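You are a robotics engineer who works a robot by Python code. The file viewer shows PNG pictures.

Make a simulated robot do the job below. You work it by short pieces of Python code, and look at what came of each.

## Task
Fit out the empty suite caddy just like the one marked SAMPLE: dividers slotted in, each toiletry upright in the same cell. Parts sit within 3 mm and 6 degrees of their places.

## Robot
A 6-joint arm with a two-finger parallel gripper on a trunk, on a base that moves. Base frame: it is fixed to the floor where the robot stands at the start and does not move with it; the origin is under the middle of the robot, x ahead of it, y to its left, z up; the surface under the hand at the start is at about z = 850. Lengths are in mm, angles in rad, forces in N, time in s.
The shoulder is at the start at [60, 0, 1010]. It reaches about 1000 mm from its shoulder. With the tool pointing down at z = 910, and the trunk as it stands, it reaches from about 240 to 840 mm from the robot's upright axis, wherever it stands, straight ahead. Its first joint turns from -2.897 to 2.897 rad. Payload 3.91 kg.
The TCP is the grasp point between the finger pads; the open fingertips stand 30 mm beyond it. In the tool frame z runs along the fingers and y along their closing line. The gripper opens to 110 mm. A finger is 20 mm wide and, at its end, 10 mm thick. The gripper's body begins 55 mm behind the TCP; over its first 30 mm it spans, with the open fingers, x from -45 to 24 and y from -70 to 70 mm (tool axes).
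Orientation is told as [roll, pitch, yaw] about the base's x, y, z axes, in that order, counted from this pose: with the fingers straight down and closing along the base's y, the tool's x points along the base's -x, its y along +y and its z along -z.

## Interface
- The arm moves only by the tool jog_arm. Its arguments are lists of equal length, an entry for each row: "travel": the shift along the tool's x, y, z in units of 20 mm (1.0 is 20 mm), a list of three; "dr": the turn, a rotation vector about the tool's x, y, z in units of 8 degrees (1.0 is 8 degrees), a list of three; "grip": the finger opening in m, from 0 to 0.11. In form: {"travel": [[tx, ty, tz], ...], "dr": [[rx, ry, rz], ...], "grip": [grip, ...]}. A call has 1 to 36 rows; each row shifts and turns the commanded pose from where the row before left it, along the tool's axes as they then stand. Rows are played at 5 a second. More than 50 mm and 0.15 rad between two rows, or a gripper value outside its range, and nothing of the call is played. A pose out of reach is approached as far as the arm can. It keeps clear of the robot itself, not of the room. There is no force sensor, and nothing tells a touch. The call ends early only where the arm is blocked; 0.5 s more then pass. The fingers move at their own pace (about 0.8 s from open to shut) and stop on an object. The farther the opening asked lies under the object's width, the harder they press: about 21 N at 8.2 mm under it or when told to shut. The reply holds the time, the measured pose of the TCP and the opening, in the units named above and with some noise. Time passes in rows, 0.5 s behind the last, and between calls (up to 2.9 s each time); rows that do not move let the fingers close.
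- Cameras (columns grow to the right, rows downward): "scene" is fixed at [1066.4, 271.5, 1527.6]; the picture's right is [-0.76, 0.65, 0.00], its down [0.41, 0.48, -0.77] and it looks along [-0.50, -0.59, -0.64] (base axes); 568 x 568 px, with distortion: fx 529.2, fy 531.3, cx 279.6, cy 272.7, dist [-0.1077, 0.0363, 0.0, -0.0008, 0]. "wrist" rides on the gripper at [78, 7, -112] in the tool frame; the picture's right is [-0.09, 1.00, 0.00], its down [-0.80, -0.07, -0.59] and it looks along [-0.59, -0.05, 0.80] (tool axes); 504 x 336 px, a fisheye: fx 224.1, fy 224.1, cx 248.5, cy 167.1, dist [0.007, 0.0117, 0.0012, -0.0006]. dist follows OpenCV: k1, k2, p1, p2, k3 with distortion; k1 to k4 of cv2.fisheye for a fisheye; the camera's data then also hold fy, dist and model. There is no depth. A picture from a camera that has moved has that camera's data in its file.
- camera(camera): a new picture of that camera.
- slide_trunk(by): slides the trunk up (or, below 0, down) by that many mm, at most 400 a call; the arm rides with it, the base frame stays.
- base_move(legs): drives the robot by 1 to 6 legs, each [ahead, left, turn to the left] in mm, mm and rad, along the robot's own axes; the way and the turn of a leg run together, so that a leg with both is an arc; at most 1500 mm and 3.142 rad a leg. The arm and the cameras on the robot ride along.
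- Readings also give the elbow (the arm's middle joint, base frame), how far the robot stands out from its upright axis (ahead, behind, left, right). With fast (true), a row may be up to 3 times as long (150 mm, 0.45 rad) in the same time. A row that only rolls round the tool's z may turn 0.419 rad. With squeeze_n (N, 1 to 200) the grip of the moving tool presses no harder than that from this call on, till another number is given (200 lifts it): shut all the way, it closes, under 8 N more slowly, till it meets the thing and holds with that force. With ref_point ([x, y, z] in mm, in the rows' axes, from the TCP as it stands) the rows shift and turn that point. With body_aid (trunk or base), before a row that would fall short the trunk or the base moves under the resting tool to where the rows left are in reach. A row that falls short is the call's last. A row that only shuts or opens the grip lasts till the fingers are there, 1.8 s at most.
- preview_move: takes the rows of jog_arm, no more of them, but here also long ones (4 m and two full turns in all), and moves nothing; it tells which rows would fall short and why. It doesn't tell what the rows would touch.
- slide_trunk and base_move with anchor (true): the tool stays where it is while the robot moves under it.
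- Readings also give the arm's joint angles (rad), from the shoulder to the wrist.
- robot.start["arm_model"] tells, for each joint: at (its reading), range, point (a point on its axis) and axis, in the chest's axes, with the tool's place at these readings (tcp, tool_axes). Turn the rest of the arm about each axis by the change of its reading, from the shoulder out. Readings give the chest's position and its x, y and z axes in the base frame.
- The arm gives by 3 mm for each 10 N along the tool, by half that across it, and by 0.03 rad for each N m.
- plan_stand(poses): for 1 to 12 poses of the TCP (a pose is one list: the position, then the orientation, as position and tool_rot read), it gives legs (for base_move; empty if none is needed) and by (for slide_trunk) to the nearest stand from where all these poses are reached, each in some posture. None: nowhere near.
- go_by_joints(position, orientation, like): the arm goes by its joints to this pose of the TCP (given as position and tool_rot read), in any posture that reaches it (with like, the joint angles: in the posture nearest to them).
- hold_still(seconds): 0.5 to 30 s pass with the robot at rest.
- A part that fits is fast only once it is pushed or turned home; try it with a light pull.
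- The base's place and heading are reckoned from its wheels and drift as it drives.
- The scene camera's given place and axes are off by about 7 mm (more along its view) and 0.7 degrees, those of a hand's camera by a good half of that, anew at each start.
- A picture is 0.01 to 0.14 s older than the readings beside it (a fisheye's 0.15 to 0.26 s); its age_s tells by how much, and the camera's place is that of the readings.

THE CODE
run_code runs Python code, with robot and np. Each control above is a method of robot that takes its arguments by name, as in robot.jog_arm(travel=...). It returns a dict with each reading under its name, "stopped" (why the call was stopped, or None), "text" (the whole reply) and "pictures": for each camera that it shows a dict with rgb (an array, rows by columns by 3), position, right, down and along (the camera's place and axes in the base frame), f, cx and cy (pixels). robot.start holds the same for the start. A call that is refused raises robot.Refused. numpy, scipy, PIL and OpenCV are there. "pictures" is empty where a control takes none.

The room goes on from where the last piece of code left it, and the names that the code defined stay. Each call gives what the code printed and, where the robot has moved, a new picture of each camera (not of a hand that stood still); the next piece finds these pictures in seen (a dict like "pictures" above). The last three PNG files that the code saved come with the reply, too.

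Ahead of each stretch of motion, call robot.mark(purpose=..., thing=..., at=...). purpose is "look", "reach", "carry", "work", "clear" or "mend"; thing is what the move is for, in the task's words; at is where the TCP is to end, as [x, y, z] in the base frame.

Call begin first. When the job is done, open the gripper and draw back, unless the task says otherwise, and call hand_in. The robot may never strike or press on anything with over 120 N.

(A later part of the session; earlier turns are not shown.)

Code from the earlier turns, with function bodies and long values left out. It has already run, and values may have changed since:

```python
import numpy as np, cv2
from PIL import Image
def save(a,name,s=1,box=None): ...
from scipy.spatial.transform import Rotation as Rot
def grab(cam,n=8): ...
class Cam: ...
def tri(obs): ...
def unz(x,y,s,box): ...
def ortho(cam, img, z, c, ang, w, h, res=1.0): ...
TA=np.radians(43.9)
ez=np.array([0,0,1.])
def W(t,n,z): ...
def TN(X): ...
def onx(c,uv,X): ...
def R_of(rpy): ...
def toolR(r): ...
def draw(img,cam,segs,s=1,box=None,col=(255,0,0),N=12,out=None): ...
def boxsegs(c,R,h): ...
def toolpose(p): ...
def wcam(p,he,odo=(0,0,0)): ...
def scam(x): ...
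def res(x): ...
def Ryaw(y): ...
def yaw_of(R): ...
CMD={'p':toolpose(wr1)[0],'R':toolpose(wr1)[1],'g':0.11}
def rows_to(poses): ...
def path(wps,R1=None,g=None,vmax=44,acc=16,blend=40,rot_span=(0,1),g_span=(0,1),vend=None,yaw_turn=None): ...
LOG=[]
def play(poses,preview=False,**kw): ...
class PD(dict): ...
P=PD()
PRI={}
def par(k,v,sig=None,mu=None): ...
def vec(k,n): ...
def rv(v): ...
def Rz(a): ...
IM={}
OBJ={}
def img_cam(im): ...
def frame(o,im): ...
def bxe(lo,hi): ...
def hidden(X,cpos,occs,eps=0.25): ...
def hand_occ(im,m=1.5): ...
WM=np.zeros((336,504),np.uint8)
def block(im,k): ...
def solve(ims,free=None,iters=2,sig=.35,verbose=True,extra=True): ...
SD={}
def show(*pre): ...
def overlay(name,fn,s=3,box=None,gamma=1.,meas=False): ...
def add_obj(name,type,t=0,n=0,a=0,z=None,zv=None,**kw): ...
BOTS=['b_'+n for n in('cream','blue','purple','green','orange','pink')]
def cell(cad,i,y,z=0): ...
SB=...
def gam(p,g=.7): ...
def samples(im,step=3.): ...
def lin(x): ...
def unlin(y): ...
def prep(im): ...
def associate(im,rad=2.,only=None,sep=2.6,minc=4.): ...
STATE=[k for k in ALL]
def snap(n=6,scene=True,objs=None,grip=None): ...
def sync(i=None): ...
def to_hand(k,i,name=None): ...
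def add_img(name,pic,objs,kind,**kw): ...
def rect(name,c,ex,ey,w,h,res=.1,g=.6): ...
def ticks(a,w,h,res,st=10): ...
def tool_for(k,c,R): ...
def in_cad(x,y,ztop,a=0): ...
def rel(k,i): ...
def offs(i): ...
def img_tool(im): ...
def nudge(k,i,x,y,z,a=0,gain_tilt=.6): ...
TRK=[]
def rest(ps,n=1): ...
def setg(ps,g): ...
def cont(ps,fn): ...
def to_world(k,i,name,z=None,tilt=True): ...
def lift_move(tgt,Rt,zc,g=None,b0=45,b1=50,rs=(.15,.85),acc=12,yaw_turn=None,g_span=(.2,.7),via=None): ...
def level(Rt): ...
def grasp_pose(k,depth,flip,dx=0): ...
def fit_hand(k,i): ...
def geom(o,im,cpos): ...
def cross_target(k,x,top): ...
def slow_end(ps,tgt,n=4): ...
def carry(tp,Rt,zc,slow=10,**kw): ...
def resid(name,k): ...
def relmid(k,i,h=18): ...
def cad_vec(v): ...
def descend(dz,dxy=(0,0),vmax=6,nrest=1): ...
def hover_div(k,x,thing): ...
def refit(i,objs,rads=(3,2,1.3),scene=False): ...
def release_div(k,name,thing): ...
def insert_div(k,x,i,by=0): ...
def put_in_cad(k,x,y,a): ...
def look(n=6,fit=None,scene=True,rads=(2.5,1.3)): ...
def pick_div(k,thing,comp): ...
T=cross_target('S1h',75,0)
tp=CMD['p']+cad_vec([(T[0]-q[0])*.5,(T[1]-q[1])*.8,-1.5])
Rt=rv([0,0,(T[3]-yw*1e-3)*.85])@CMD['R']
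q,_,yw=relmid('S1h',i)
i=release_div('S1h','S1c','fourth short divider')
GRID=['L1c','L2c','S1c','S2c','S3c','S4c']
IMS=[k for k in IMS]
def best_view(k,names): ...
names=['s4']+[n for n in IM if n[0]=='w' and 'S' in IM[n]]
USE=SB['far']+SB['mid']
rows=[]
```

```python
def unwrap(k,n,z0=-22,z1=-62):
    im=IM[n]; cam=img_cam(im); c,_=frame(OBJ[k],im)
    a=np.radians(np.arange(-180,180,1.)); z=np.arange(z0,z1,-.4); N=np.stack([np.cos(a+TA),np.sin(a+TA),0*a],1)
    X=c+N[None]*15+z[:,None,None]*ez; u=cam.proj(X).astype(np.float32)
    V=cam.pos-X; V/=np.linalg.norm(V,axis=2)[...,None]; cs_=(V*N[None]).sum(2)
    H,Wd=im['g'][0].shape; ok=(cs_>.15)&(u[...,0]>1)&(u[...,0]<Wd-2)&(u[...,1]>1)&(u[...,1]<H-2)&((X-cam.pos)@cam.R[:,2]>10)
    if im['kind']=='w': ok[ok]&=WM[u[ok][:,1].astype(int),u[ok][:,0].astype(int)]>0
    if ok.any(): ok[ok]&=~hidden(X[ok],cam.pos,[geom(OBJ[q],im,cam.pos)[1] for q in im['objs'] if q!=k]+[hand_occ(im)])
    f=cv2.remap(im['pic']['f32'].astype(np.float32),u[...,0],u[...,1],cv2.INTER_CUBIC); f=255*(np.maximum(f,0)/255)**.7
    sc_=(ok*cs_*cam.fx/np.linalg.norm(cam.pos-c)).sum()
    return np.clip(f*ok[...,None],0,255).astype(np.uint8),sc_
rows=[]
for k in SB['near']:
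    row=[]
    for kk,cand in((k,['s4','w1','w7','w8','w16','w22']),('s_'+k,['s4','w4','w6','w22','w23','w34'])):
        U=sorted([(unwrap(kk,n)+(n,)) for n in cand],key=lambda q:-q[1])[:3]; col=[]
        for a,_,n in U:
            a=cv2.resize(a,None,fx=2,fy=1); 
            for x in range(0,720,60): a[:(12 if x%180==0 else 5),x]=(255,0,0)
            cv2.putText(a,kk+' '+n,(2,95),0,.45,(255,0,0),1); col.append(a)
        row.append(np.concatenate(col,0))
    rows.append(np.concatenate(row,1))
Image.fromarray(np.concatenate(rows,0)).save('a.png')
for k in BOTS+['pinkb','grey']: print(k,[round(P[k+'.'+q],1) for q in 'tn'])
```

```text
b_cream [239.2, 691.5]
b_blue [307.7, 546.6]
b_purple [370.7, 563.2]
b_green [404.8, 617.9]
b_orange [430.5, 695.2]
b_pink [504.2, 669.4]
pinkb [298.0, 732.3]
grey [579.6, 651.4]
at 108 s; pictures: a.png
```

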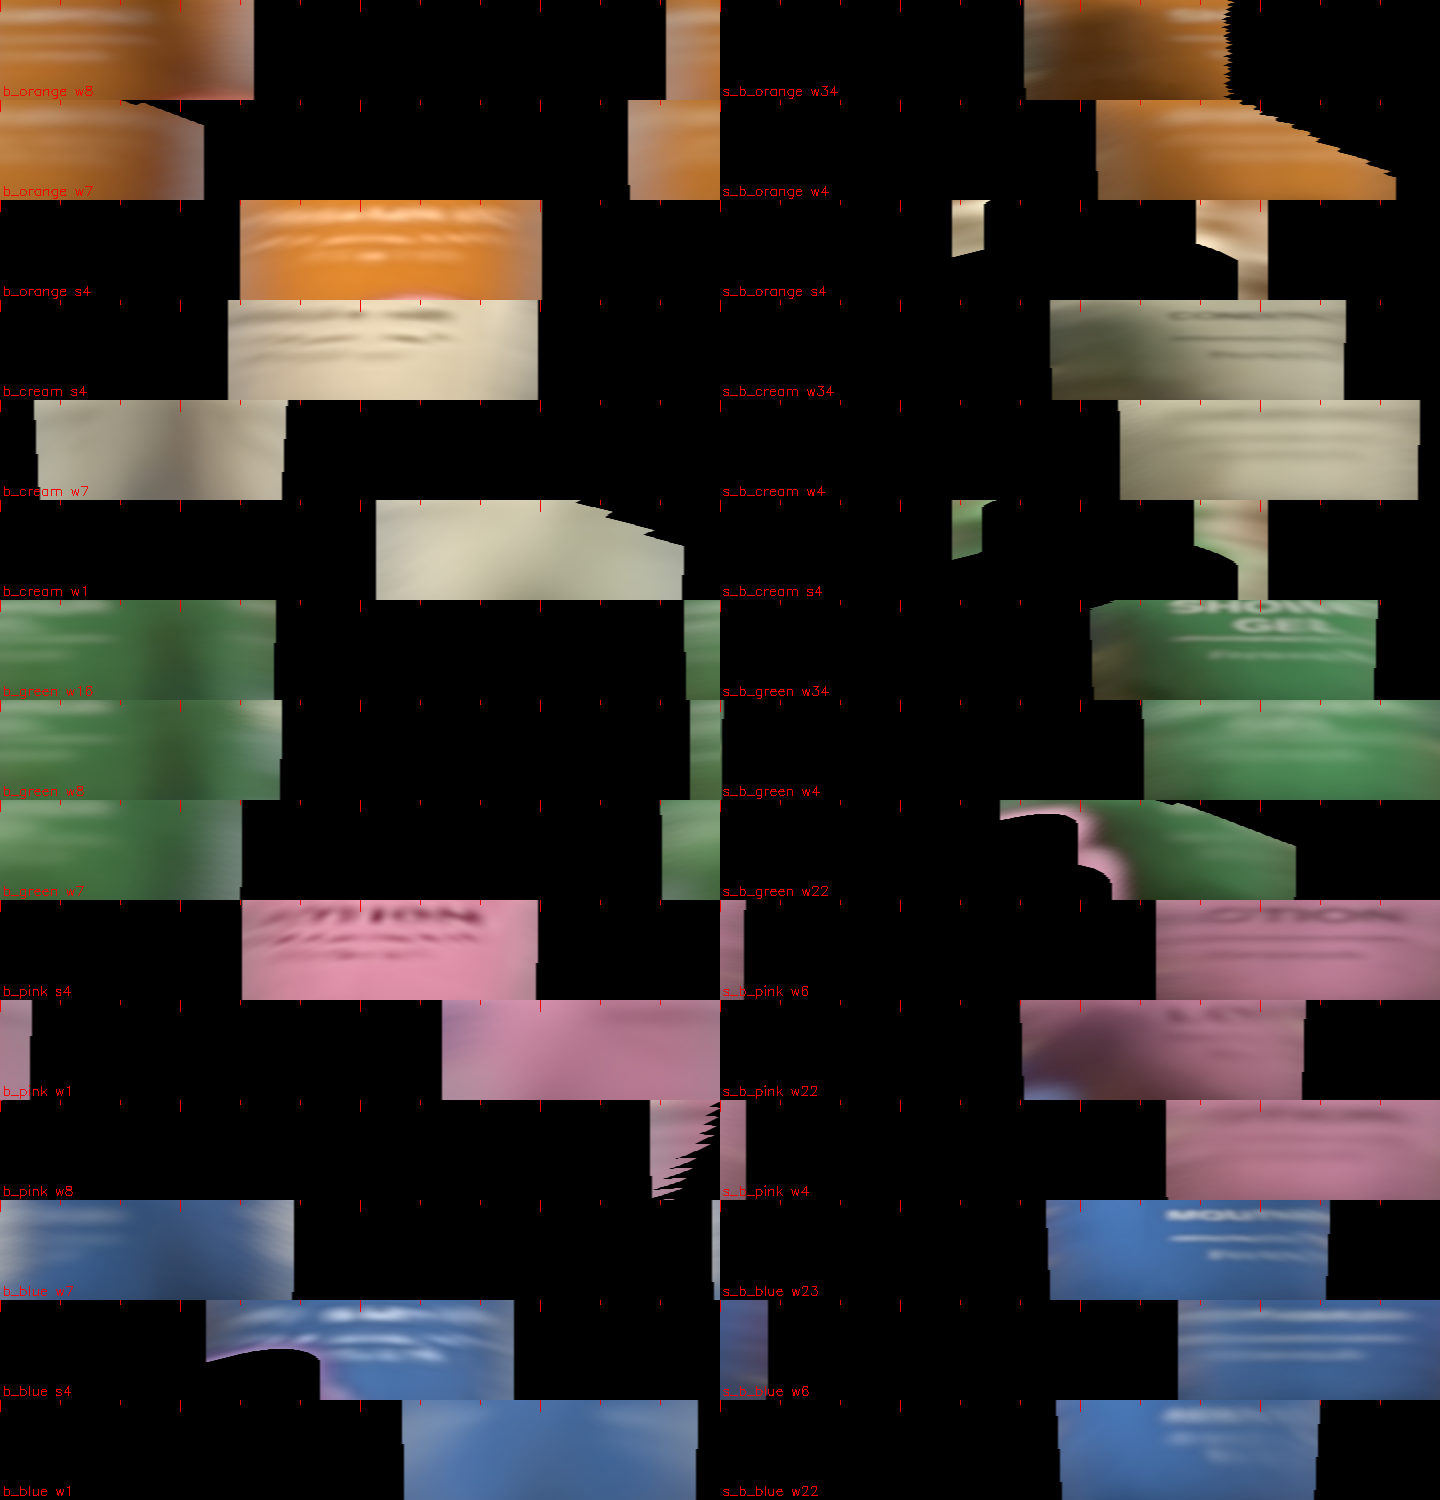

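```python
for k in('blue','teal','purple','red'):
    P[k+'.a']+=np.pi*1e3*(1 if P[k+'.a']<0 else -1); PRI[k+'.a']=(P[k+'.a'],100)
    for im in IM.values():
        if 'S' in im and k in im['S']: del im['S'][k]
AZ=dict(b_orange=15.5,b_cream=-14,b_green=-3.5,b_pink=1,b_blue=4)
for k,v in AZ.items(): P[k+'.a']=np.radians(v-90)*1e3; PRI[k+'.a']=(P[k+'.a'],0)
for k in AZ:
    for im in IM.values():
        if 'S' in im and k in im['S']: del im['S'][k]
CELL={k:((i-2)*50.,y) for row,y in(('far',-34),('mid',-4),('near',30)) for i,k in enumerate(SB[row])}
NAME=dict(white='face soap (white box)',yellow='bath soap (yellow box)',blue='shower cap (blue box)',orange='ear plugs (orange box)',green='bath salts (green box)',teal='dental kit (teal box)',black='comb (black box)',purple='vanity kit (purple box)',brown='shoe shine (brown box)',red='mending kit (red box)',b_orange='shampoo (orange bottle)',b_cream='conditioner (cream bottle)',b_green='shower gel (green bottle)',b_pink='lotion (pink bottle)',b_blue='mouthwash (blue bottle)')
def height(k): o=OBJ[k]; return P['B.h'] if o['type']=='bottle' else P[o['dim']+'.h']
def surf(lo,hi,st=6):
    g=[np.linspace(a,b,max(2,int((b-a)/st)+2)) for a,b in zip(lo,hi)]; X=np.stack(np.meshgrid(*g,indexing='ij'),-1).reshape(-1,3)
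    return X[((X==np.array(lo))|(X==np.array(hi))).any(1)]
BODY=np.concatenate([surf((-45,-70,-85),(24,70,-55),14),surf((55,-15,-140),(105,30,-95),14)])
def hand_pts(g):
    L=[]
    for sg in(-1,1):
        for th,z0,z1 in((10,5,30),(15,-55,5)):
            ys=sorted([sg*g/2,sg*(g/2+th)]); L.append(surf((-10,ys[0],z0),(10,ys[1],z1)))
    return np.concatenate(L+[BODY])
def held_pts(k):
    h=height(k); Rh=np.diag([-1.,1,-1])@rv(vec(k+'.r',3)*1e-3)
    if OBJ[k]['type']=='bottle': a=np.linspace(0,2*np.pi,16); X=np.array([(15*np.cos(t),15*np.sin(t),z) for t in a for z in np.linspace(-h,-20,10)])
    else: X=surf((-21,-11,-h),(21,11,0))
    return X@Rh.T+vec(k+'.p',3)
def obstacles(skip=()):
    O=[]
    for k in STATE:
        o=OBJ[k]
        if o.get('hand') or o['type'] in('mat','long','short') or k in skip: continue
        if o['type']=='caddy':
            c,R=frame(o,None); O.append((k,(c,R,[((-135,-55,-37),(135,55,0)),((-126,-46,-37),(126,46,6.5))],[])))
        else: O.append((k,geom(o,None,np.zeros(3))[1]))
    return O
def sdist(X,occ):
    c,R,B,C=occ; Y=(X-c)@R; d=np.full(len(X),1e9)
    for lo,hi in B:
        q=np.maximum(np.array(lo)-Y,Y-np.array(hi)); d=np.minimum(d,np.linalg.norm(np.maximum(q,0),axis=1)+np.minimum(q.max(1),0))
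    for r_,z0,z1 in C:
        q=np.stack([np.hypot(Y[:,0],Y[:,1])-r_,np.maximum(z0-Y[:,2],Y[:,2]-z1)],1); d=np.minimum(d,np.linalg.norm(np.maximum(q,0),axis=1)+np.minimum(q.max(1),0))
    return d.min()
def clearance(ps,held=None,skip=(),gw=None):
    """least distance on the way (outside the plumb lines at both ends), and in those plumb lines"""
    seq=[(CMD['p'],CMD['R'],CMD['g'])]+list(ps); O=obstacles(skip); best=(1e9,None); end=(1e9,None); HP=held_pts(held) if held else None
    for a,b in zip(seq[:-1],seq[1:]):
        w=Rot.from_matrix(b[1]@a[1].T).as_rotvec()
        for s in(.33,.66,1):
            p=a[0]+(b[0]-a[0])*s; R=rv(w*s)@a[1]; X=hand_pts(gw if gw else max(a[2],b[2])*1e3)
            if held: X=np.concatenate([X,HP])
            X=X@R.T+p
            plumb=any(np.linalg.norm((p-e[0])[:2])<1.5 and np.linalg.norm(Rot.from_matrix(R@e[1].T).as_rotvec())<.03 for e in(seq[0],seq[-1]))
            for k,occ in O:
                if np.linalg.norm((occ[0]-p)[:2])>(270 if OBJ[k]['type']=='caddy' else 140): continue
                d=sdist(X,occ)
                if plumb:
                    if d<end[0] and k!='cad': end=(round(d,1),k)
                elif d<best[0]: best=(round(d,1),k,TN(p).round().tolist())
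    return best,end
def auto_move(tgt,Rt,dyaw,held=None,g=None,need=14,slow=0,gw=None):
    """lowest rounded arch that keeps clear"""
    z0=max(CMD['p'][2],tgt[2])+25; D=np.linalg.norm((tgt-CMD['p'])[:2]); cands=[]
    for zc in np.arange(z0,z0+190,12):
        up,dn=zc-CMD['p'][2],zc-tgt[2]; L=up+dn+D
        for f in(.75,.55,.35):
            b0,b1=min(up*f,70),min(dn*f,70); rs=((up-b0)/L+.01,1-(dn-b1)/L-.01)
            kw=dict(g=g,b0=b0,b1=b1,rs=rs,yaw_turn=dyaw,g_span=(rs[0]+.1,rs[1]-.15))
            ps=carry(tgt,Rt,zc,slow=slow,**kw) if slow else lift_move(tgt,Rt,zc,**kw)
            cl=clearance(ps,held,gw=gw)
            if cl[0][0]>=need and len(ps)<=33: cands.append((len(ps)+zc/200,ps,zc,f,cl)); break
        if len(cands)>=2: break
    _,ps,zc,f,cl=min(cands,key=lambda q:q[0]); print('arch',round(zc),f,'rows',len(ps),'clear',cl); return ps
def cur_yaw():
    y=yaw_of(CMD['R'])-TA; return (y+np.radians(265))%(2*np.pi)-np.radians(265)
DEPTH={'low':12.5,'tall':16,'bottle':13}
def kind(k): return OBJ[k].get('dim') if OBJ[k]['type']=='box' else 'bottle'
def plan_pick(k,psi):
    c,R=frame(OBJ[k],None); psi=np.radians(psi)
    if OBJ[k]['type']=='box': a=P[k+'.a']*1e-3; psi=a+np.pi*np.round((psi-a)/np.pi)
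    tgt=c+[0,0,30-DEPTH[kind(k)]+1.2]; dy=psi-cur_yaw()
    ps=auto_move(tgt,Ryaw(TA+psi+.003*np.sign(dy)),dy,g=.038 if kind(k)=='bottle' else .036)
    return setg(rest(ps),0.),tgt
ps,tgt=plan_pick('blue',-23)
print([(TN(p[0]).round(0).tolist(),round(np.degrees(yaw_of(p[1])-TA)),round(p[2]*1e3)) for p in ps]); play(ps,preview=True);
```

```text
arch 977 0.75 rows 13 clear ((np.float64(17.2), 'cad', [409.0, 884.0, 948.0]), (np.float64(6.8), 'blue'))
[([406.0, 887.0, 921.0], -91, 20), ([406.0, 886.0, 939.0], -90, 20), ([415.0, 878.0, 966.0], -85, 20), ([436.0, 857.0, 976.0], -77, 20), ([456.0, 838.0, 977.0], -69, 25), ([475.0, 820.0, 977.0], -61, 25), ([493.0, 802.0, 977.0], -53, 30), ([512.0, 784.0, 977.0], -45, 30), ([532.0, 765.0, 977.0], -37, 36), ([555.0, 743.0, 974.0], -29, 36), ([567.0, 730.0, 951.0], -24, 36), ([568.0, 730.0, 934.0], -22, 36), ([568.0, 730.0, 928.0], -22, 36), ([568.0, 730.0, 928.0], -22, 36), ([568.0, 730.0, 928.0], -22, 0)]
15 rows every row is in reach
at 108 s; pictures: scene, wrist
```

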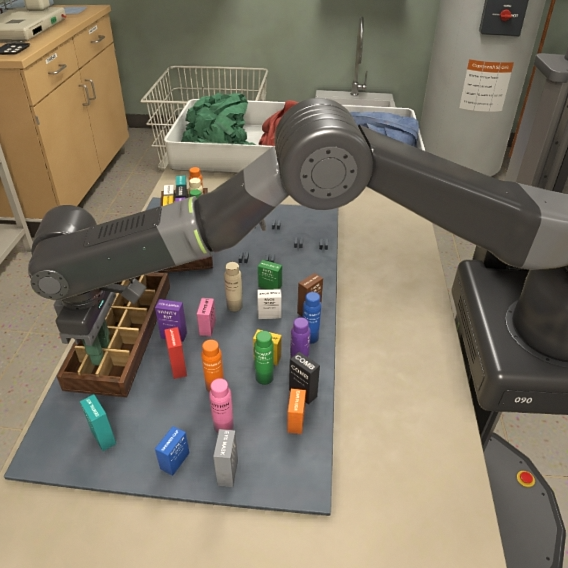

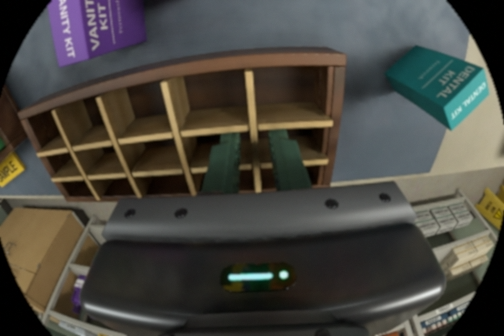

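```python
_lift_move=lift_move
def lift_move(tgt,Rt,zc,**kw):
    if 'rs' in kw: kw['g_span']=(kw['rs'][0]+.04,kw['rs'][0]+.3)
    return _lift_move(tgt,Rt,zc,**kw)
def do_pick(k,psi):
    ps,tgt=plan_pick(k,psi)
    robot.mark(purpose="reach",thing=NAME[k],at=list(tgt))
    r=play(ps); i=snap(); nm='w%d'%i
    IM[nm]['objs'].remove(k)
    for rad in(3,1.8):
        associate(IM[nm],rad); solve([nm],free=lambda q:q.startswith(nm+'.'),verbose=False)
    IM[nm]['objs'].append(k)
    tp,R=img_tool(IM[nm]); print(' true-cmd',TN(tp-CMD['p']),TN(Rot.from_matrix(R@CMD['R'].T).as_rotvec()*1e3))
    h=to_hand(k,i); OBJ[h]['dim']=OBJ[k].get('dim','B')
    if kind(k)=='bottle':
        c,Rb=frame(OBJ[k],None); a=Rot.from_matrix((R@np.diag([-1.,1,-1])).T@Rb).as_rotvec()[2]*1e3; par(h+'.r2',a,0)
    for j,s_ in enumerate((2,.5,1)): PRI[h+'.p%d'%j]=(PRI[h+'.p%d'%j][0],s_)
    for rad in(3.5,2.5,1.3):
        associate(IM[nm],rad); solve([nm],free=lambda q:q.startswith(nm+'.') or q.startswith(h+'.'),verbose=rad<1.5)
    show(h+'.'); return i
i=do_pick('blue',-23)
overlay('w%d'%i,'a.png',4,(80,0,430,210))
```

```text
arch 977 0.75 rows 13 clear ((np.float64(17.2), 'cad', [409.0, 884.0, 948.0]), (np.float64(6.8), 'blue'))
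t 111.9 rows 15 tnz [569.2  730.26 927.4 ] err [ 0.89  0.62 -0.22] rot err mrad [ 2.45 -3.32  1.84] grip 21.0 trunk [-533.0, 7.0] q [1.08, 1.063, 0.0, 1.086, -0.003, 0.993, -0.691]
pic 45 tool [569.18 729.13 926.63] yaw -392.1 err [ 0.86 -0.51 -0.99] [ 1.41 -4.54 -0.07]
 true-cmd [ 0.88 -0.02 -1.23] [-0.07 -6.49  2.96]
{'w45': (400, 0.31)}
blueh.p0=0.67(0.48) blueh.p1=0.32(0.19) blueh.p2=17.59(0.67) blueh.r0=0.10(5.84) blueh.r1=1.28(4.98) blueh.r2=3140.47(9.05)
at 112 s; pictures: scene, wrist, a.png
```

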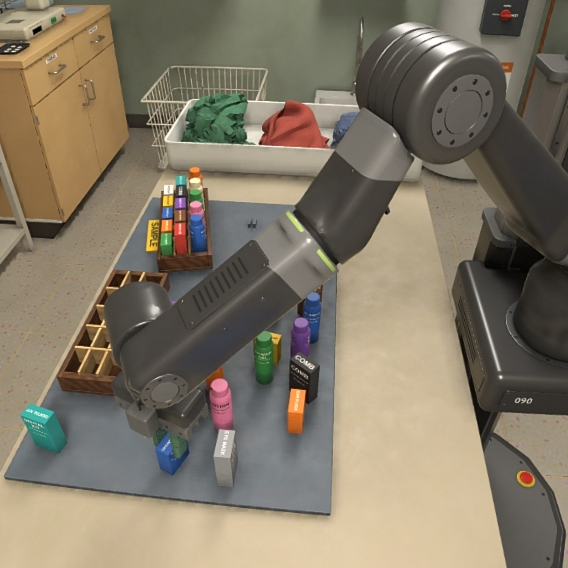

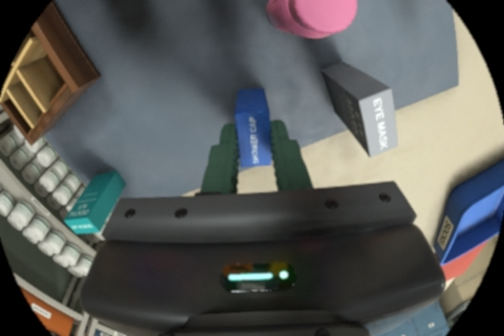

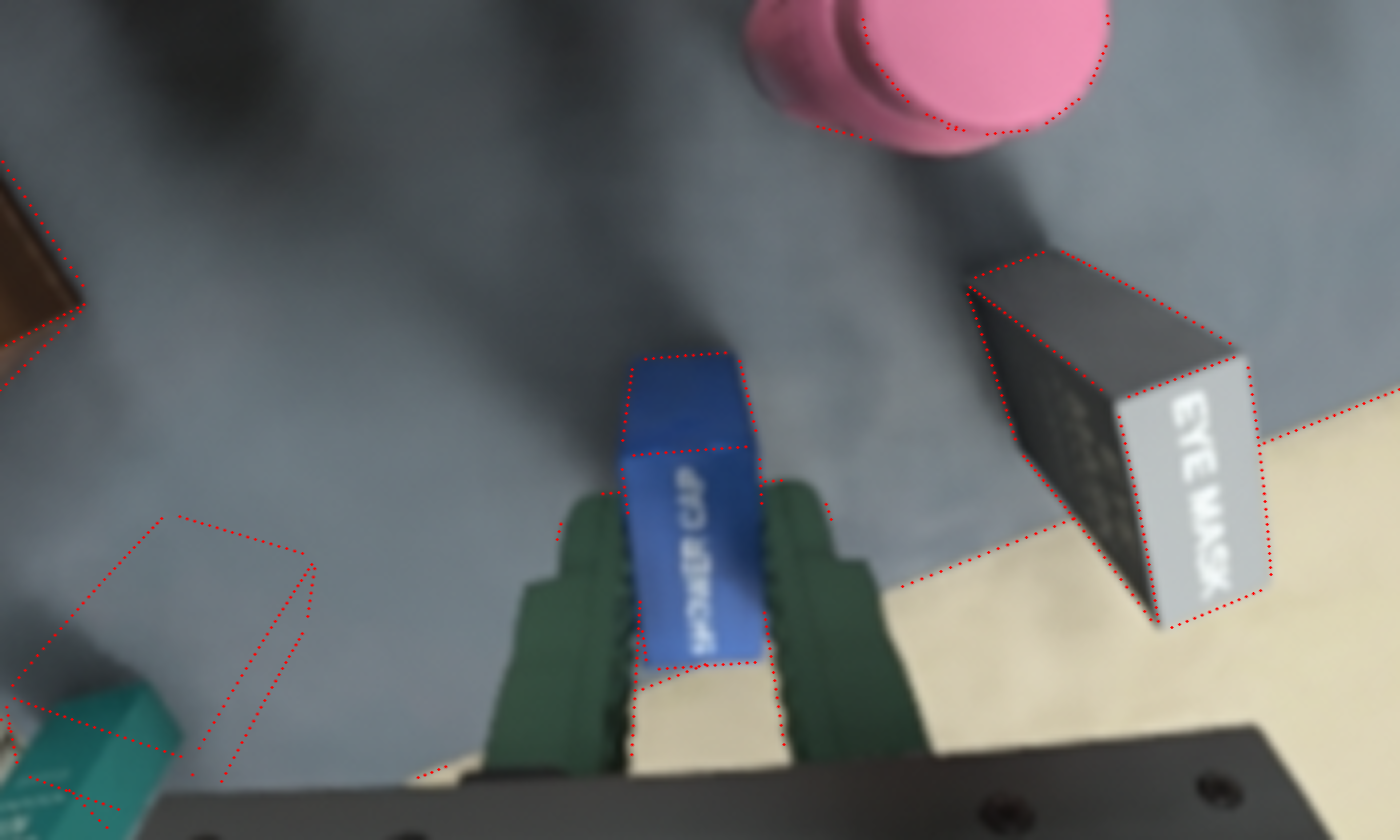

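```python
s45=IM['s45']; cs=img_cam(s45)
save(gam(s45['pic'],.85),'a.png',8,(0,380,130,490))
d=np.abs(s45['pic']['f32']-IM['s44']['pic']['f32']).mean(2); save(np.clip(d*5,0,255).astype(np.uint8),'b.png',2)
overlay('s45','c.png',3,(0,150,360,520))
```

```text
at 112 s; pictures: a.png, b.png, c.png
```

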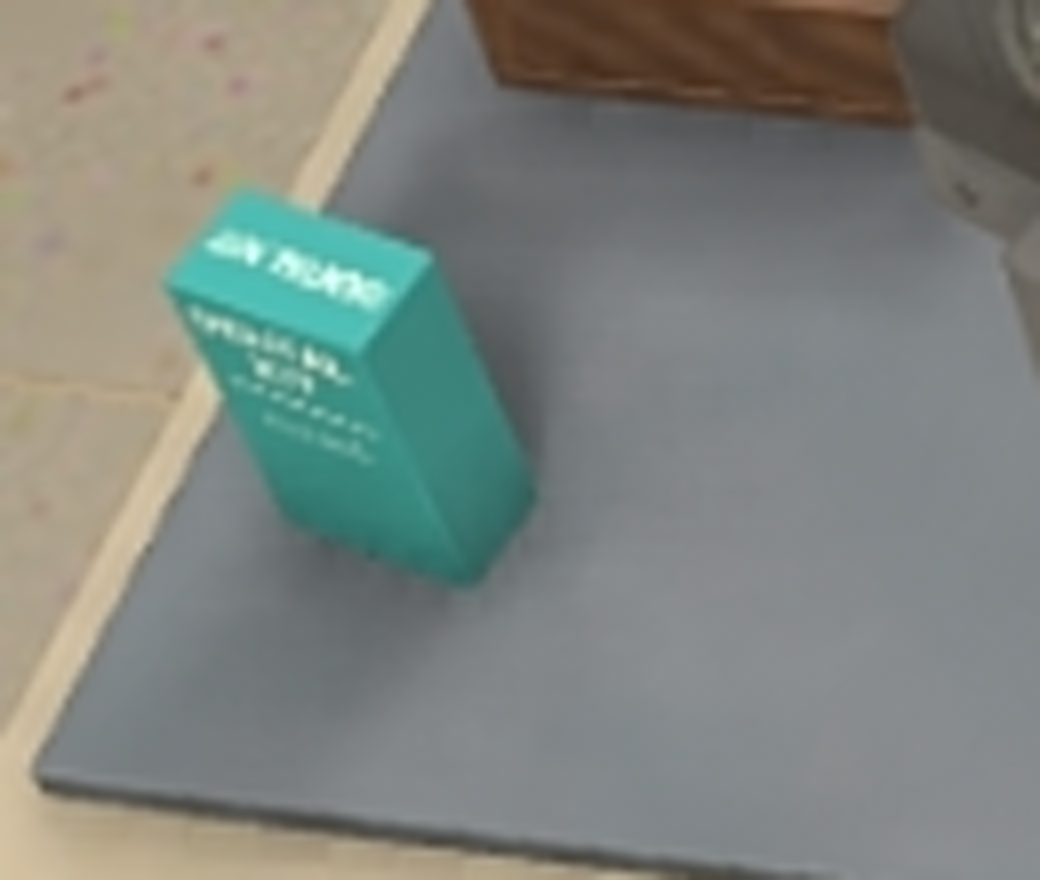

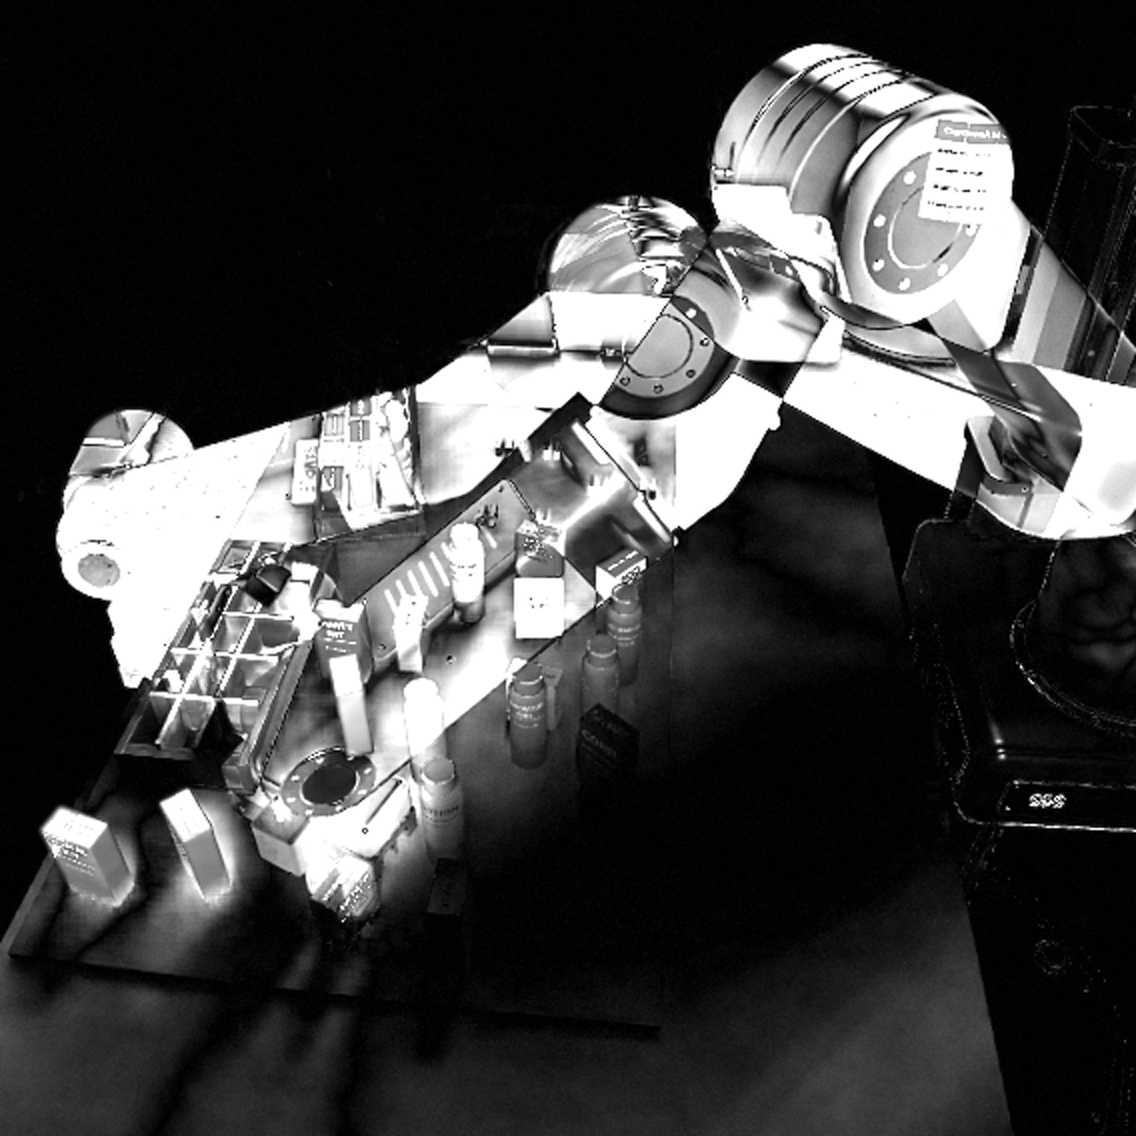

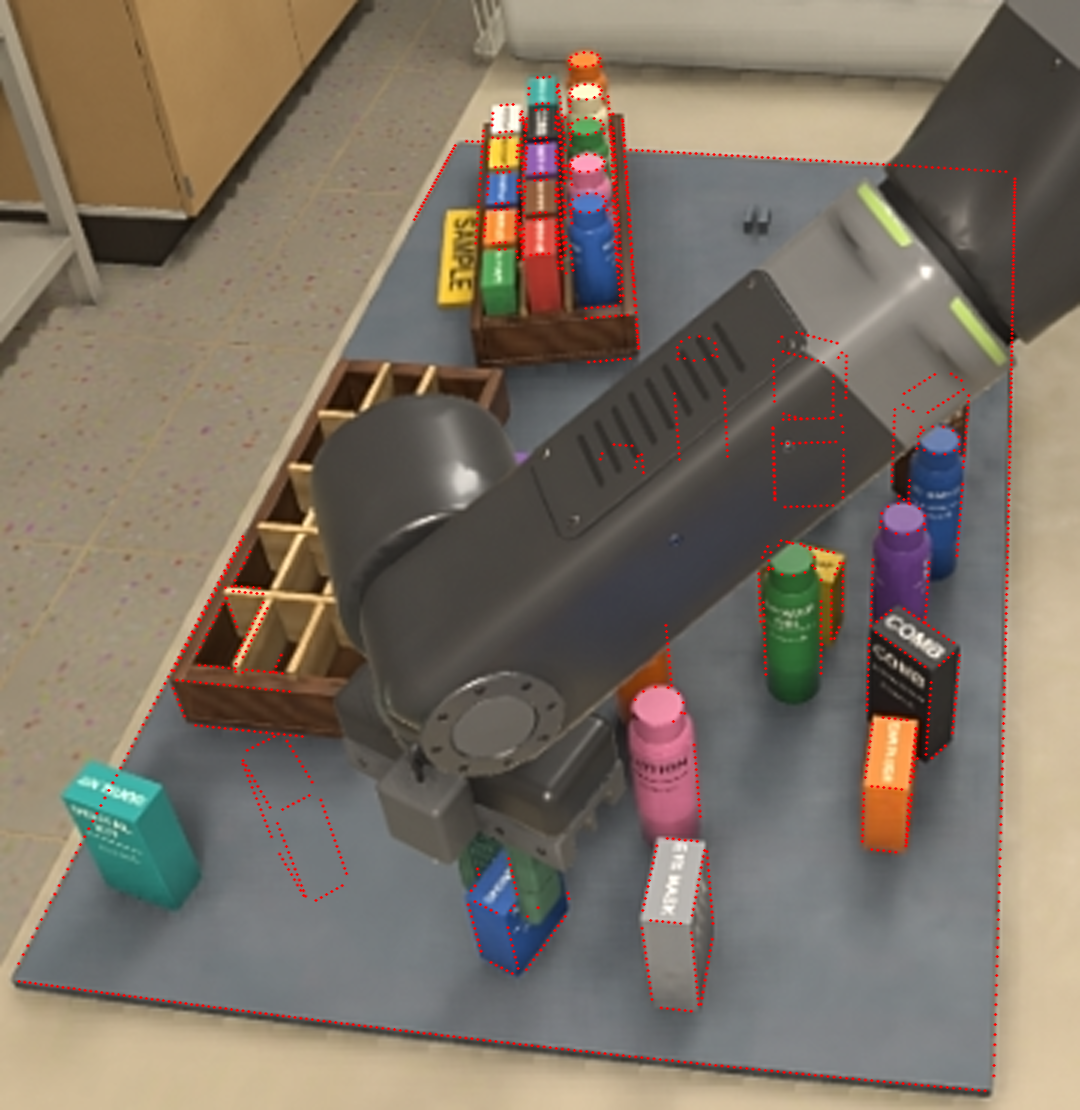

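```python
Q=cs.onz(np.array([unz(*q,8,(0,380)) for q in [(243,187),(432,252),(361,352),(165,283)]]),P['zm']+P['tall.h'])
e=(Q[0]-Q[1]+Q[3]-Q[2])/2; a=(np.arctan2(e[1],e[0])-TA+np.pi)%(2*np.pi)-np.pi; c=TN(Q.mean(0)); print(c,np.degrees(a),np.linalg.norm(e))
add_obj('teal2','box',c[0],c[1],a*1e3,z=['zm','tall.h'],dim='tall'); CELL['teal2']=CELL['teal']; NAME['teal2']=NAME['teal']
for L in(STATE,IM['w45']['objs'],IM['s45']['objs']): L[L.index('teal')]='teal2'
for rad in(2.5,1.5):
    associate(IM['s45'],rad,only=['teal2']); associate(IM['w45'],rad); solve(['s45','w45'],free=lambda q:q.startswith('teal2.') or q.startswith('w45.'))
show('teal2')
def plan_place(k,dyaw,gap=4.5):
    h=k+'h'; x,y=CELL[k]; c,R=in_cad(x,y,6.4+gap+height(k))
    tp,Rt=tool_for(h,c,R); yt=yaw_of(Rt)-TA; y0=cur_yaw(); d=np.radians(dyaw)
    per=np.pi if kind(k)=='bottle' else 2*np.pi
    dy=yt-y0; dy+=per*np.round((d-dy)/per)
    if kind(k)=='bottle' and abs(((y0+dy-yt)/np.pi+.5)%2-.5)>.5: tp,Rt=tool_for(h,c,R@Rz(np.pi))
    tilt=np.linalg.norm(Rot.from_matrix(level(Rt).T@Rt).as_rotvec())
    if tilt<.03: Rt=level(Rt); tp=c-Rt@vec(h+'.p',3)
    Rt=rv([0,0,.002*np.sign(dy)])@Rt; tp=tp+[0,0,1.]
    return rest(auto_move(tp,Rt,dy,held=h,slow=10,gw=LOG[-1][1]['gripper_width']),2),tp
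ps,tp=plan_place('blue',-157)
print([(TN(p[0]).round(0).tolist(),round(np.degrees(yaw_of(p[1])-TA))) for p in ps]); play(ps,preview=True);
```

```text
[560.28 918.11 930.88] -103.4679342039975 41.0986331232702
{'s45': (61, 0.16), 'w45': (465, 0.3)}
{'s45': (61, 0.18), 'w45': (460, 0.3)}
teal2.t=560.24(0.10) teal2.n=918.44(0.14) teal2.a=-1812.82(5.85)
arch 1001 0.75 rows 27 clear ((np.float64(21.3), 'cad', [333.0, 914.0, 991.0]), (np.float64(40.2), 'grey'))
[([568.0, 730.0, 933.0], -22), ([568.0, 730.0, 951.0], -23), ([564.0, 733.0, 975.0], -30), ([554.0, 741.0, 991.0], -38), ([541.0, 751.0, 998.0], -46), ([529.0, 761.0, 1000.0], -54), ([517.0, 770.0, 1001.0], -61), ([505.0, 779.0, 1001.0], -69), ([494.0, 788.0, 1001.0], -77), ([484.0, 796.0, 1001.0], -85), ([473.0, 804.0, 1001.0], -92), ([463.0, 812.0, 1001.0], -100), ([452.0, 820.0, 1001.0], -108), ([442.0, 829.0, 1001.0], -116), ([431.0, 837.0, 1001.0], -123), ([420.0, 845.0, 1001.0], -131), ([409.0, 854.0, 1001.0], -139), ([398.0, 863.0, 1001.0], -147), ([385.0, 873.0, 1001.0], -154), ([372.0, 884.0, 1001.0], -162), ([356.0, 896.0, 1001.0], -170), ([338.0, 910.0, 1000.0], -177), ([330.0, 916.0, 987.0], -181), ([330.0, 917.0, 983.0], -181), ([330.0, 917.0, 979.0], -181), ([330.0, 917.0, 977.0], -181), ([330.0, 917.0, 976.0], -181), ([330.0, 917.0, 976.0], -181), ([330.0, 917.0, 976.0], -181)]
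29 rows every row is in reach
at 112 s; pictures: scene, wrist
```

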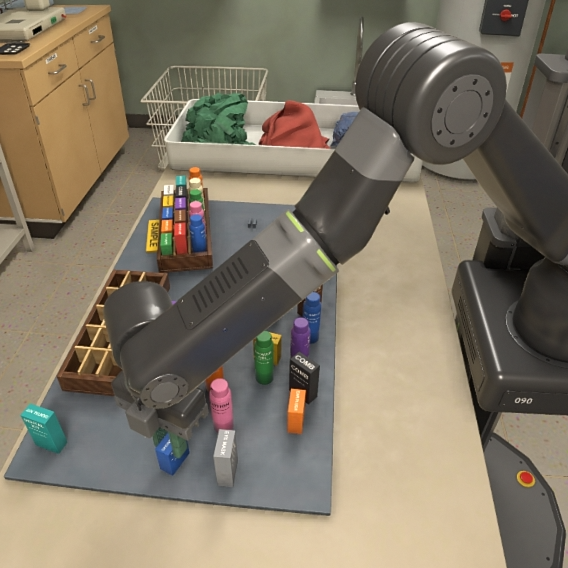

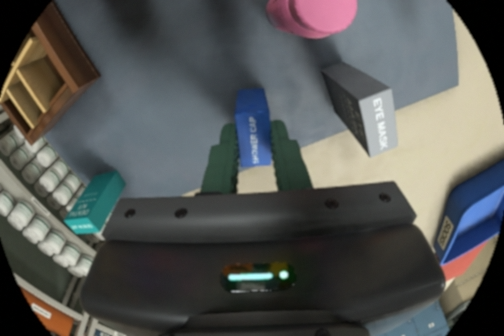

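```python
def bottom(k,i):
    c,R=frame(OBJ[k+'h'],IM['w%d'%i]); c0,R0_=frame(OBJ['cad'],None); Q=R0_.T@R
    return R0_.T@(c-c0)-height(k)*Q[:,2],np.round(Q[:2,2]*1e3,1),np.arctan2(Q[1,0],Q[0,0])
def cell_centre(k):
    """middle of the cell between the dividers as they now stand"""
    x,y=CELL[k]; j=int(round(x/50))+2
    xs=[-125]+[rel(q,44)[0][0] for q in('S4c','S3c','S2c','S1c')]+[125]; ys=[-49,rel('L2c',44)[0][1],rel('L1c',44)[0][1],49]; r_={-34:0,-4:1,30:2}[y]
    return np.array([(xs[j]+xs[j+1])/2,(ys[r_]+ys[r_+1])/2])
def do_carry(k,dyaw,ps=None):
    if ps is None: ps,tp=plan_place(k,dyaw)
    T,D,G=rows_to(ps); pv=robot.preview_move(travel=T,dr=D,grip=G)['text']
    assert 'every row is in reach' in pv,pv
    robot.mark(purpose="carry",thing=NAME[k]+' into its cell',at=list(ps[-1][0]-[0,0,41]))
    play(ps); i=look(fit=[k+'h']); show(k+'h.'); b,tl,yw=bottom(k,i); print('bottom',b,'tilt',tl,'yaw',round(np.degrees(yw),2),'cell',cell_centre(k)); return i
i=do_carry('blue',-157,ps)
overlay('w%d'%i,'a.png',4,(80,0,430,210)); save(gam(IM['s%d'%i]['pic']),'c.png',6,(20,220,185,410))
```

```text
t 117.8 rows 29 tnz [329.51 917.32 975.8 ] err [-0.09  0.74  0.2 ] rot err mrad [ 0.04 -3.    7.96] grip 20.8 trunk [-533.0, 7.0] q [1.487, 1.368, 0.0, 0.265, -0.002, 1.506, 1.66]
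pic 46 tool [331.37 916.04 975.98] yaw -3150.7 err [ 1.77 -0.55  0.38] [-0.35 -2.38  7.48]
{'w46': (1045, 0.32)}
 true tool [331.44 916.24 975.54] true-cmd [ 1.85 -0.34 -0.06] [-1.4  -5.37  7.57]
blueh.p0=0.83(0.39) blueh.p1=-0.07(0.18) blueh.p2=17.89(0.56) blueh.r0=-1.95(5.75) blueh.r1=-0.33(5.21) blueh.r2=3143.39(8.84)
bottom [  1.57 -33.35  11.53] tilt [6.6 1.7] yaw 0.49 cell [ -0.8  -34.01]
at 118 s; pictures: scene, wrist, a.png, c.png
```

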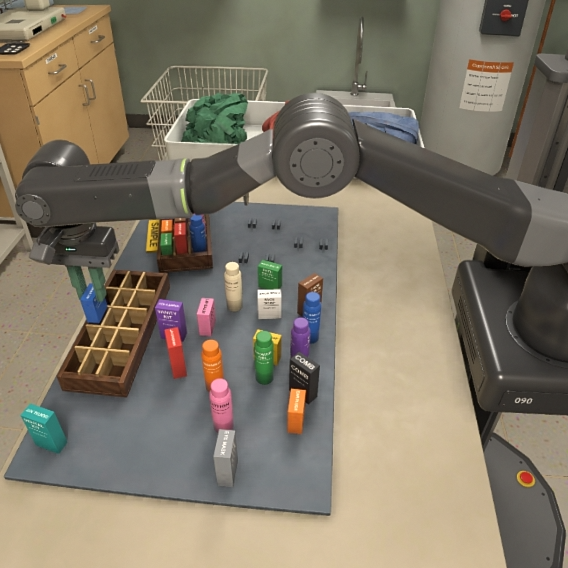

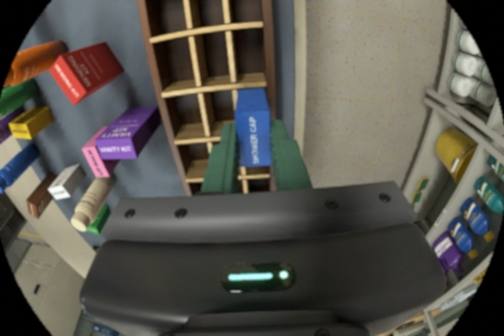

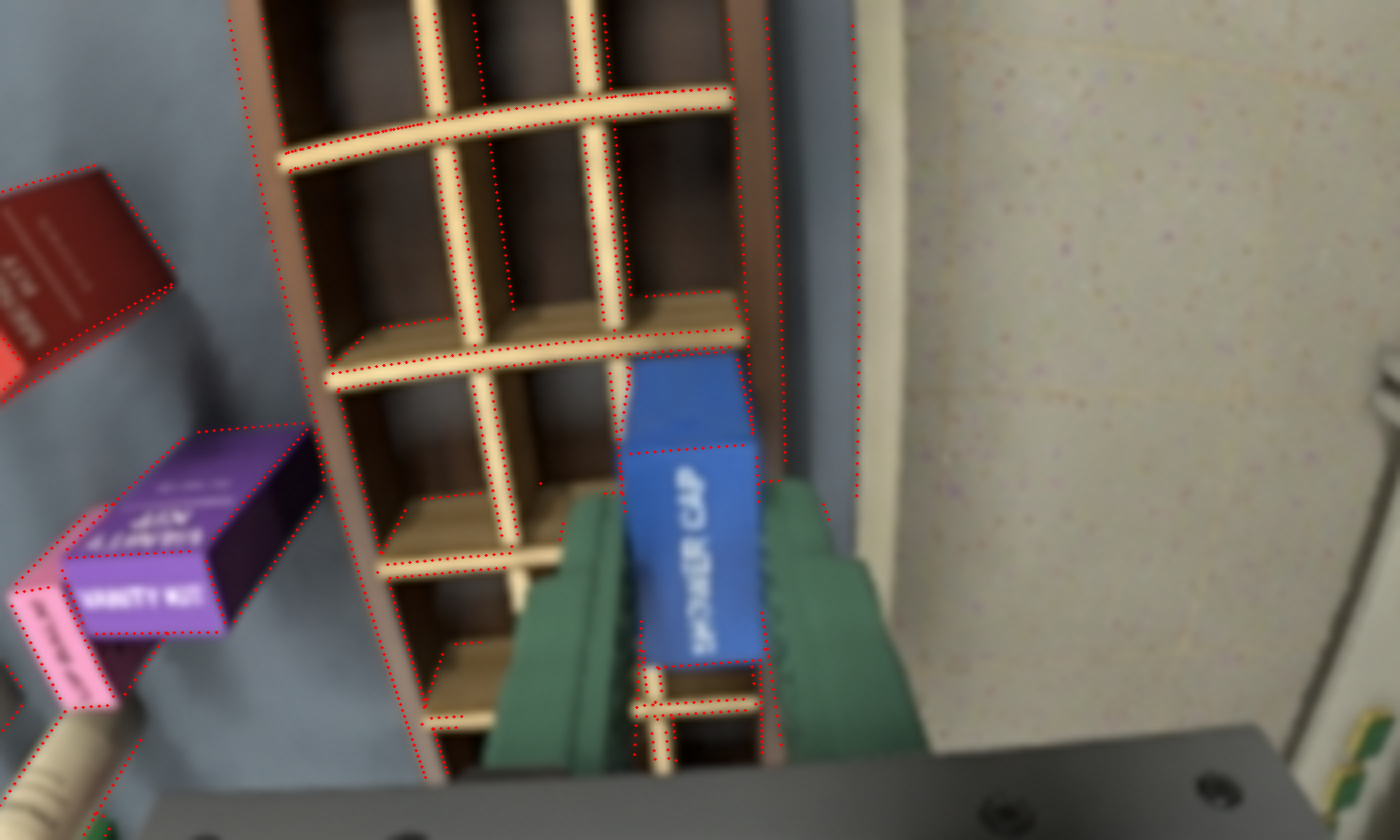

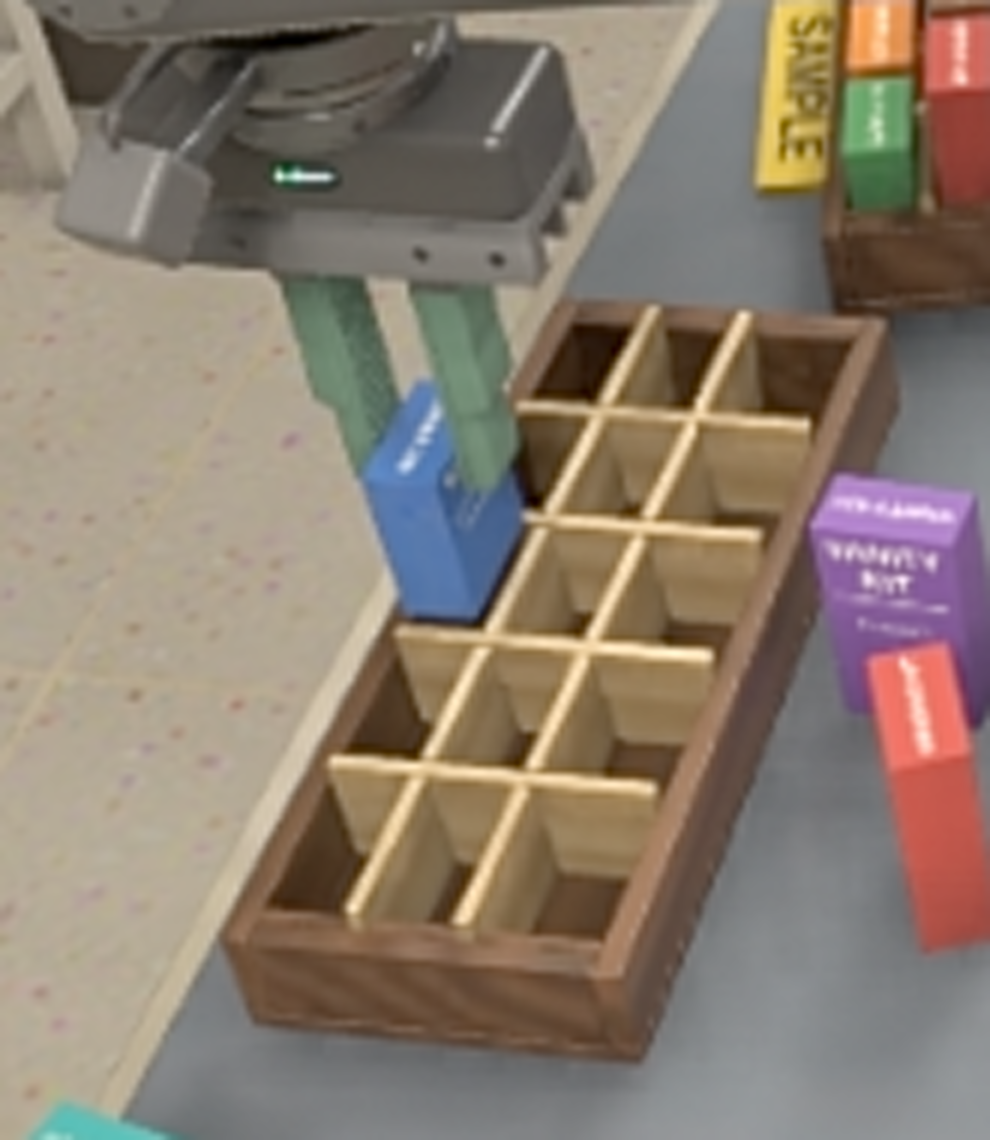

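```python
def do_lower(k,i):
    b,tl,yw=bottom(k,i); T=(cell_centre(k)+np.array(CELL[k]))/2
    tp,_=img_tool(IM['w%d'%i]); e=frame(OBJ['cad'],None)[1].T@(tp-CMD['p'])
    d=T-b[:2]+.35*e[:2]; dz=b[2]+30-.5*(e[2]+1)
    Rt=CMD['R']
    if kind(k)!='bottle' and abs(yw)>.01: Rt=rv([0,0,-yw*.8])@Rt
    p=CMD['p']+cad_vec([d[0],d[1],0]); g=CMD['g']; print('corr',d,'down',round(dz,1))
    zs=[.5,2.5,7,15,25,dz-7,dz-2.5,dz,dz] if np.linalg.norm(d)>.9 else [2,7,15,25,dz-7,dz-2.5,dz,dz]
    r=play([(p-[0,0,z],Rt,g) for z in zs]); i=look(fit=[k+'h']); b,tl,yw=bottom(k,i); print('bottom',b,'tilt',tl,'yaw',round(np.degrees(yw),2))
    return i,(r['position'][2]-CMD['p'][2]<4 and b[2]<-27.3)
def do_release(k,i):
    robot.mark(purpose="clear",thing=NAME[k],at=list(CMD['p']))
    play([(CMD['p'],CMD['R'],(LOG[-1][1]['gripper_width']+9)*1e-3)])
    hk='B.h' if kind(k)=='bottle' else kind(k)+'.h'
    to_world(k+'h',i,k+'_in',z=['zm','C.f',hk],tilt=False); i=look(fit=[k+'_in']); q,a=rel(k+'_in',i); print('PLACED',k,q[:2]-CELL[k],round(np.degrees(a[2]*1e-3),1)); return i
i,ok=do_lower('blue',i)
if ok: i=do_release('blue',i)
overlay('w%d'%i,'a.png',4,(80,0,430,210)); save(gam(IM['s%d'%i]['pic']),'c.png',6,(20,220,185,410))
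```

```text
corr [-1.32 -0.53] down 41.1
t 119.7 rows 9 tnz [328.32 917.98 935.2 ] err [0.05 0.89 0.66] rot err mrad [ 2.04 -2.97  7.96] grip 20.8 trunk [-533.0, 7.0] q [1.491, 1.419, 0.0, 0.272, -0.002, 1.452, 1.656]
pic 47 tool [328.3  916.42 934.67] yaw -3148.9 err [ 0.03 -0.67  0.13] [ 1.83 -0.7   9.28]
{'w47': (1072, 0.37)}
 true tool [329.9  917.13 935.54] true-cmd [1.64 0.04 1.  ] [ 0.21 -4.19  7.62]
bottom [  0.67 -33.98 -27.64] tilt [ 4.5 -0.1] yaw 0.57
t 120.7 rows 1 tnz [328.1  917.63 933.8 ] err [-0.17  0.54 -0.74] rot err mrad [ 2.02 -0.97 -0.04] grip 30.3 trunk [-533.0, 7.0] q [1.491, 1.419, 0.0, 0.276, -0.002, 1.449, 1.665]
pic 48 tool [328.94 915.97 932.69] yaw -3159.1 err [ 0.67 -1.12 -1.85] [ 2.42  0.38 -0.98]
{'w48': (1093, 0.35)}
 true tool [329.84 916.91 933.14] true-cmd [ 1.58 -0.18 -1.4 ] [ 0.96 -2.82 -0.54]
PLACED blue [0.33 0.15] -0.6
at 121 s; pictures: scene, wrist, a.png, c.png
```

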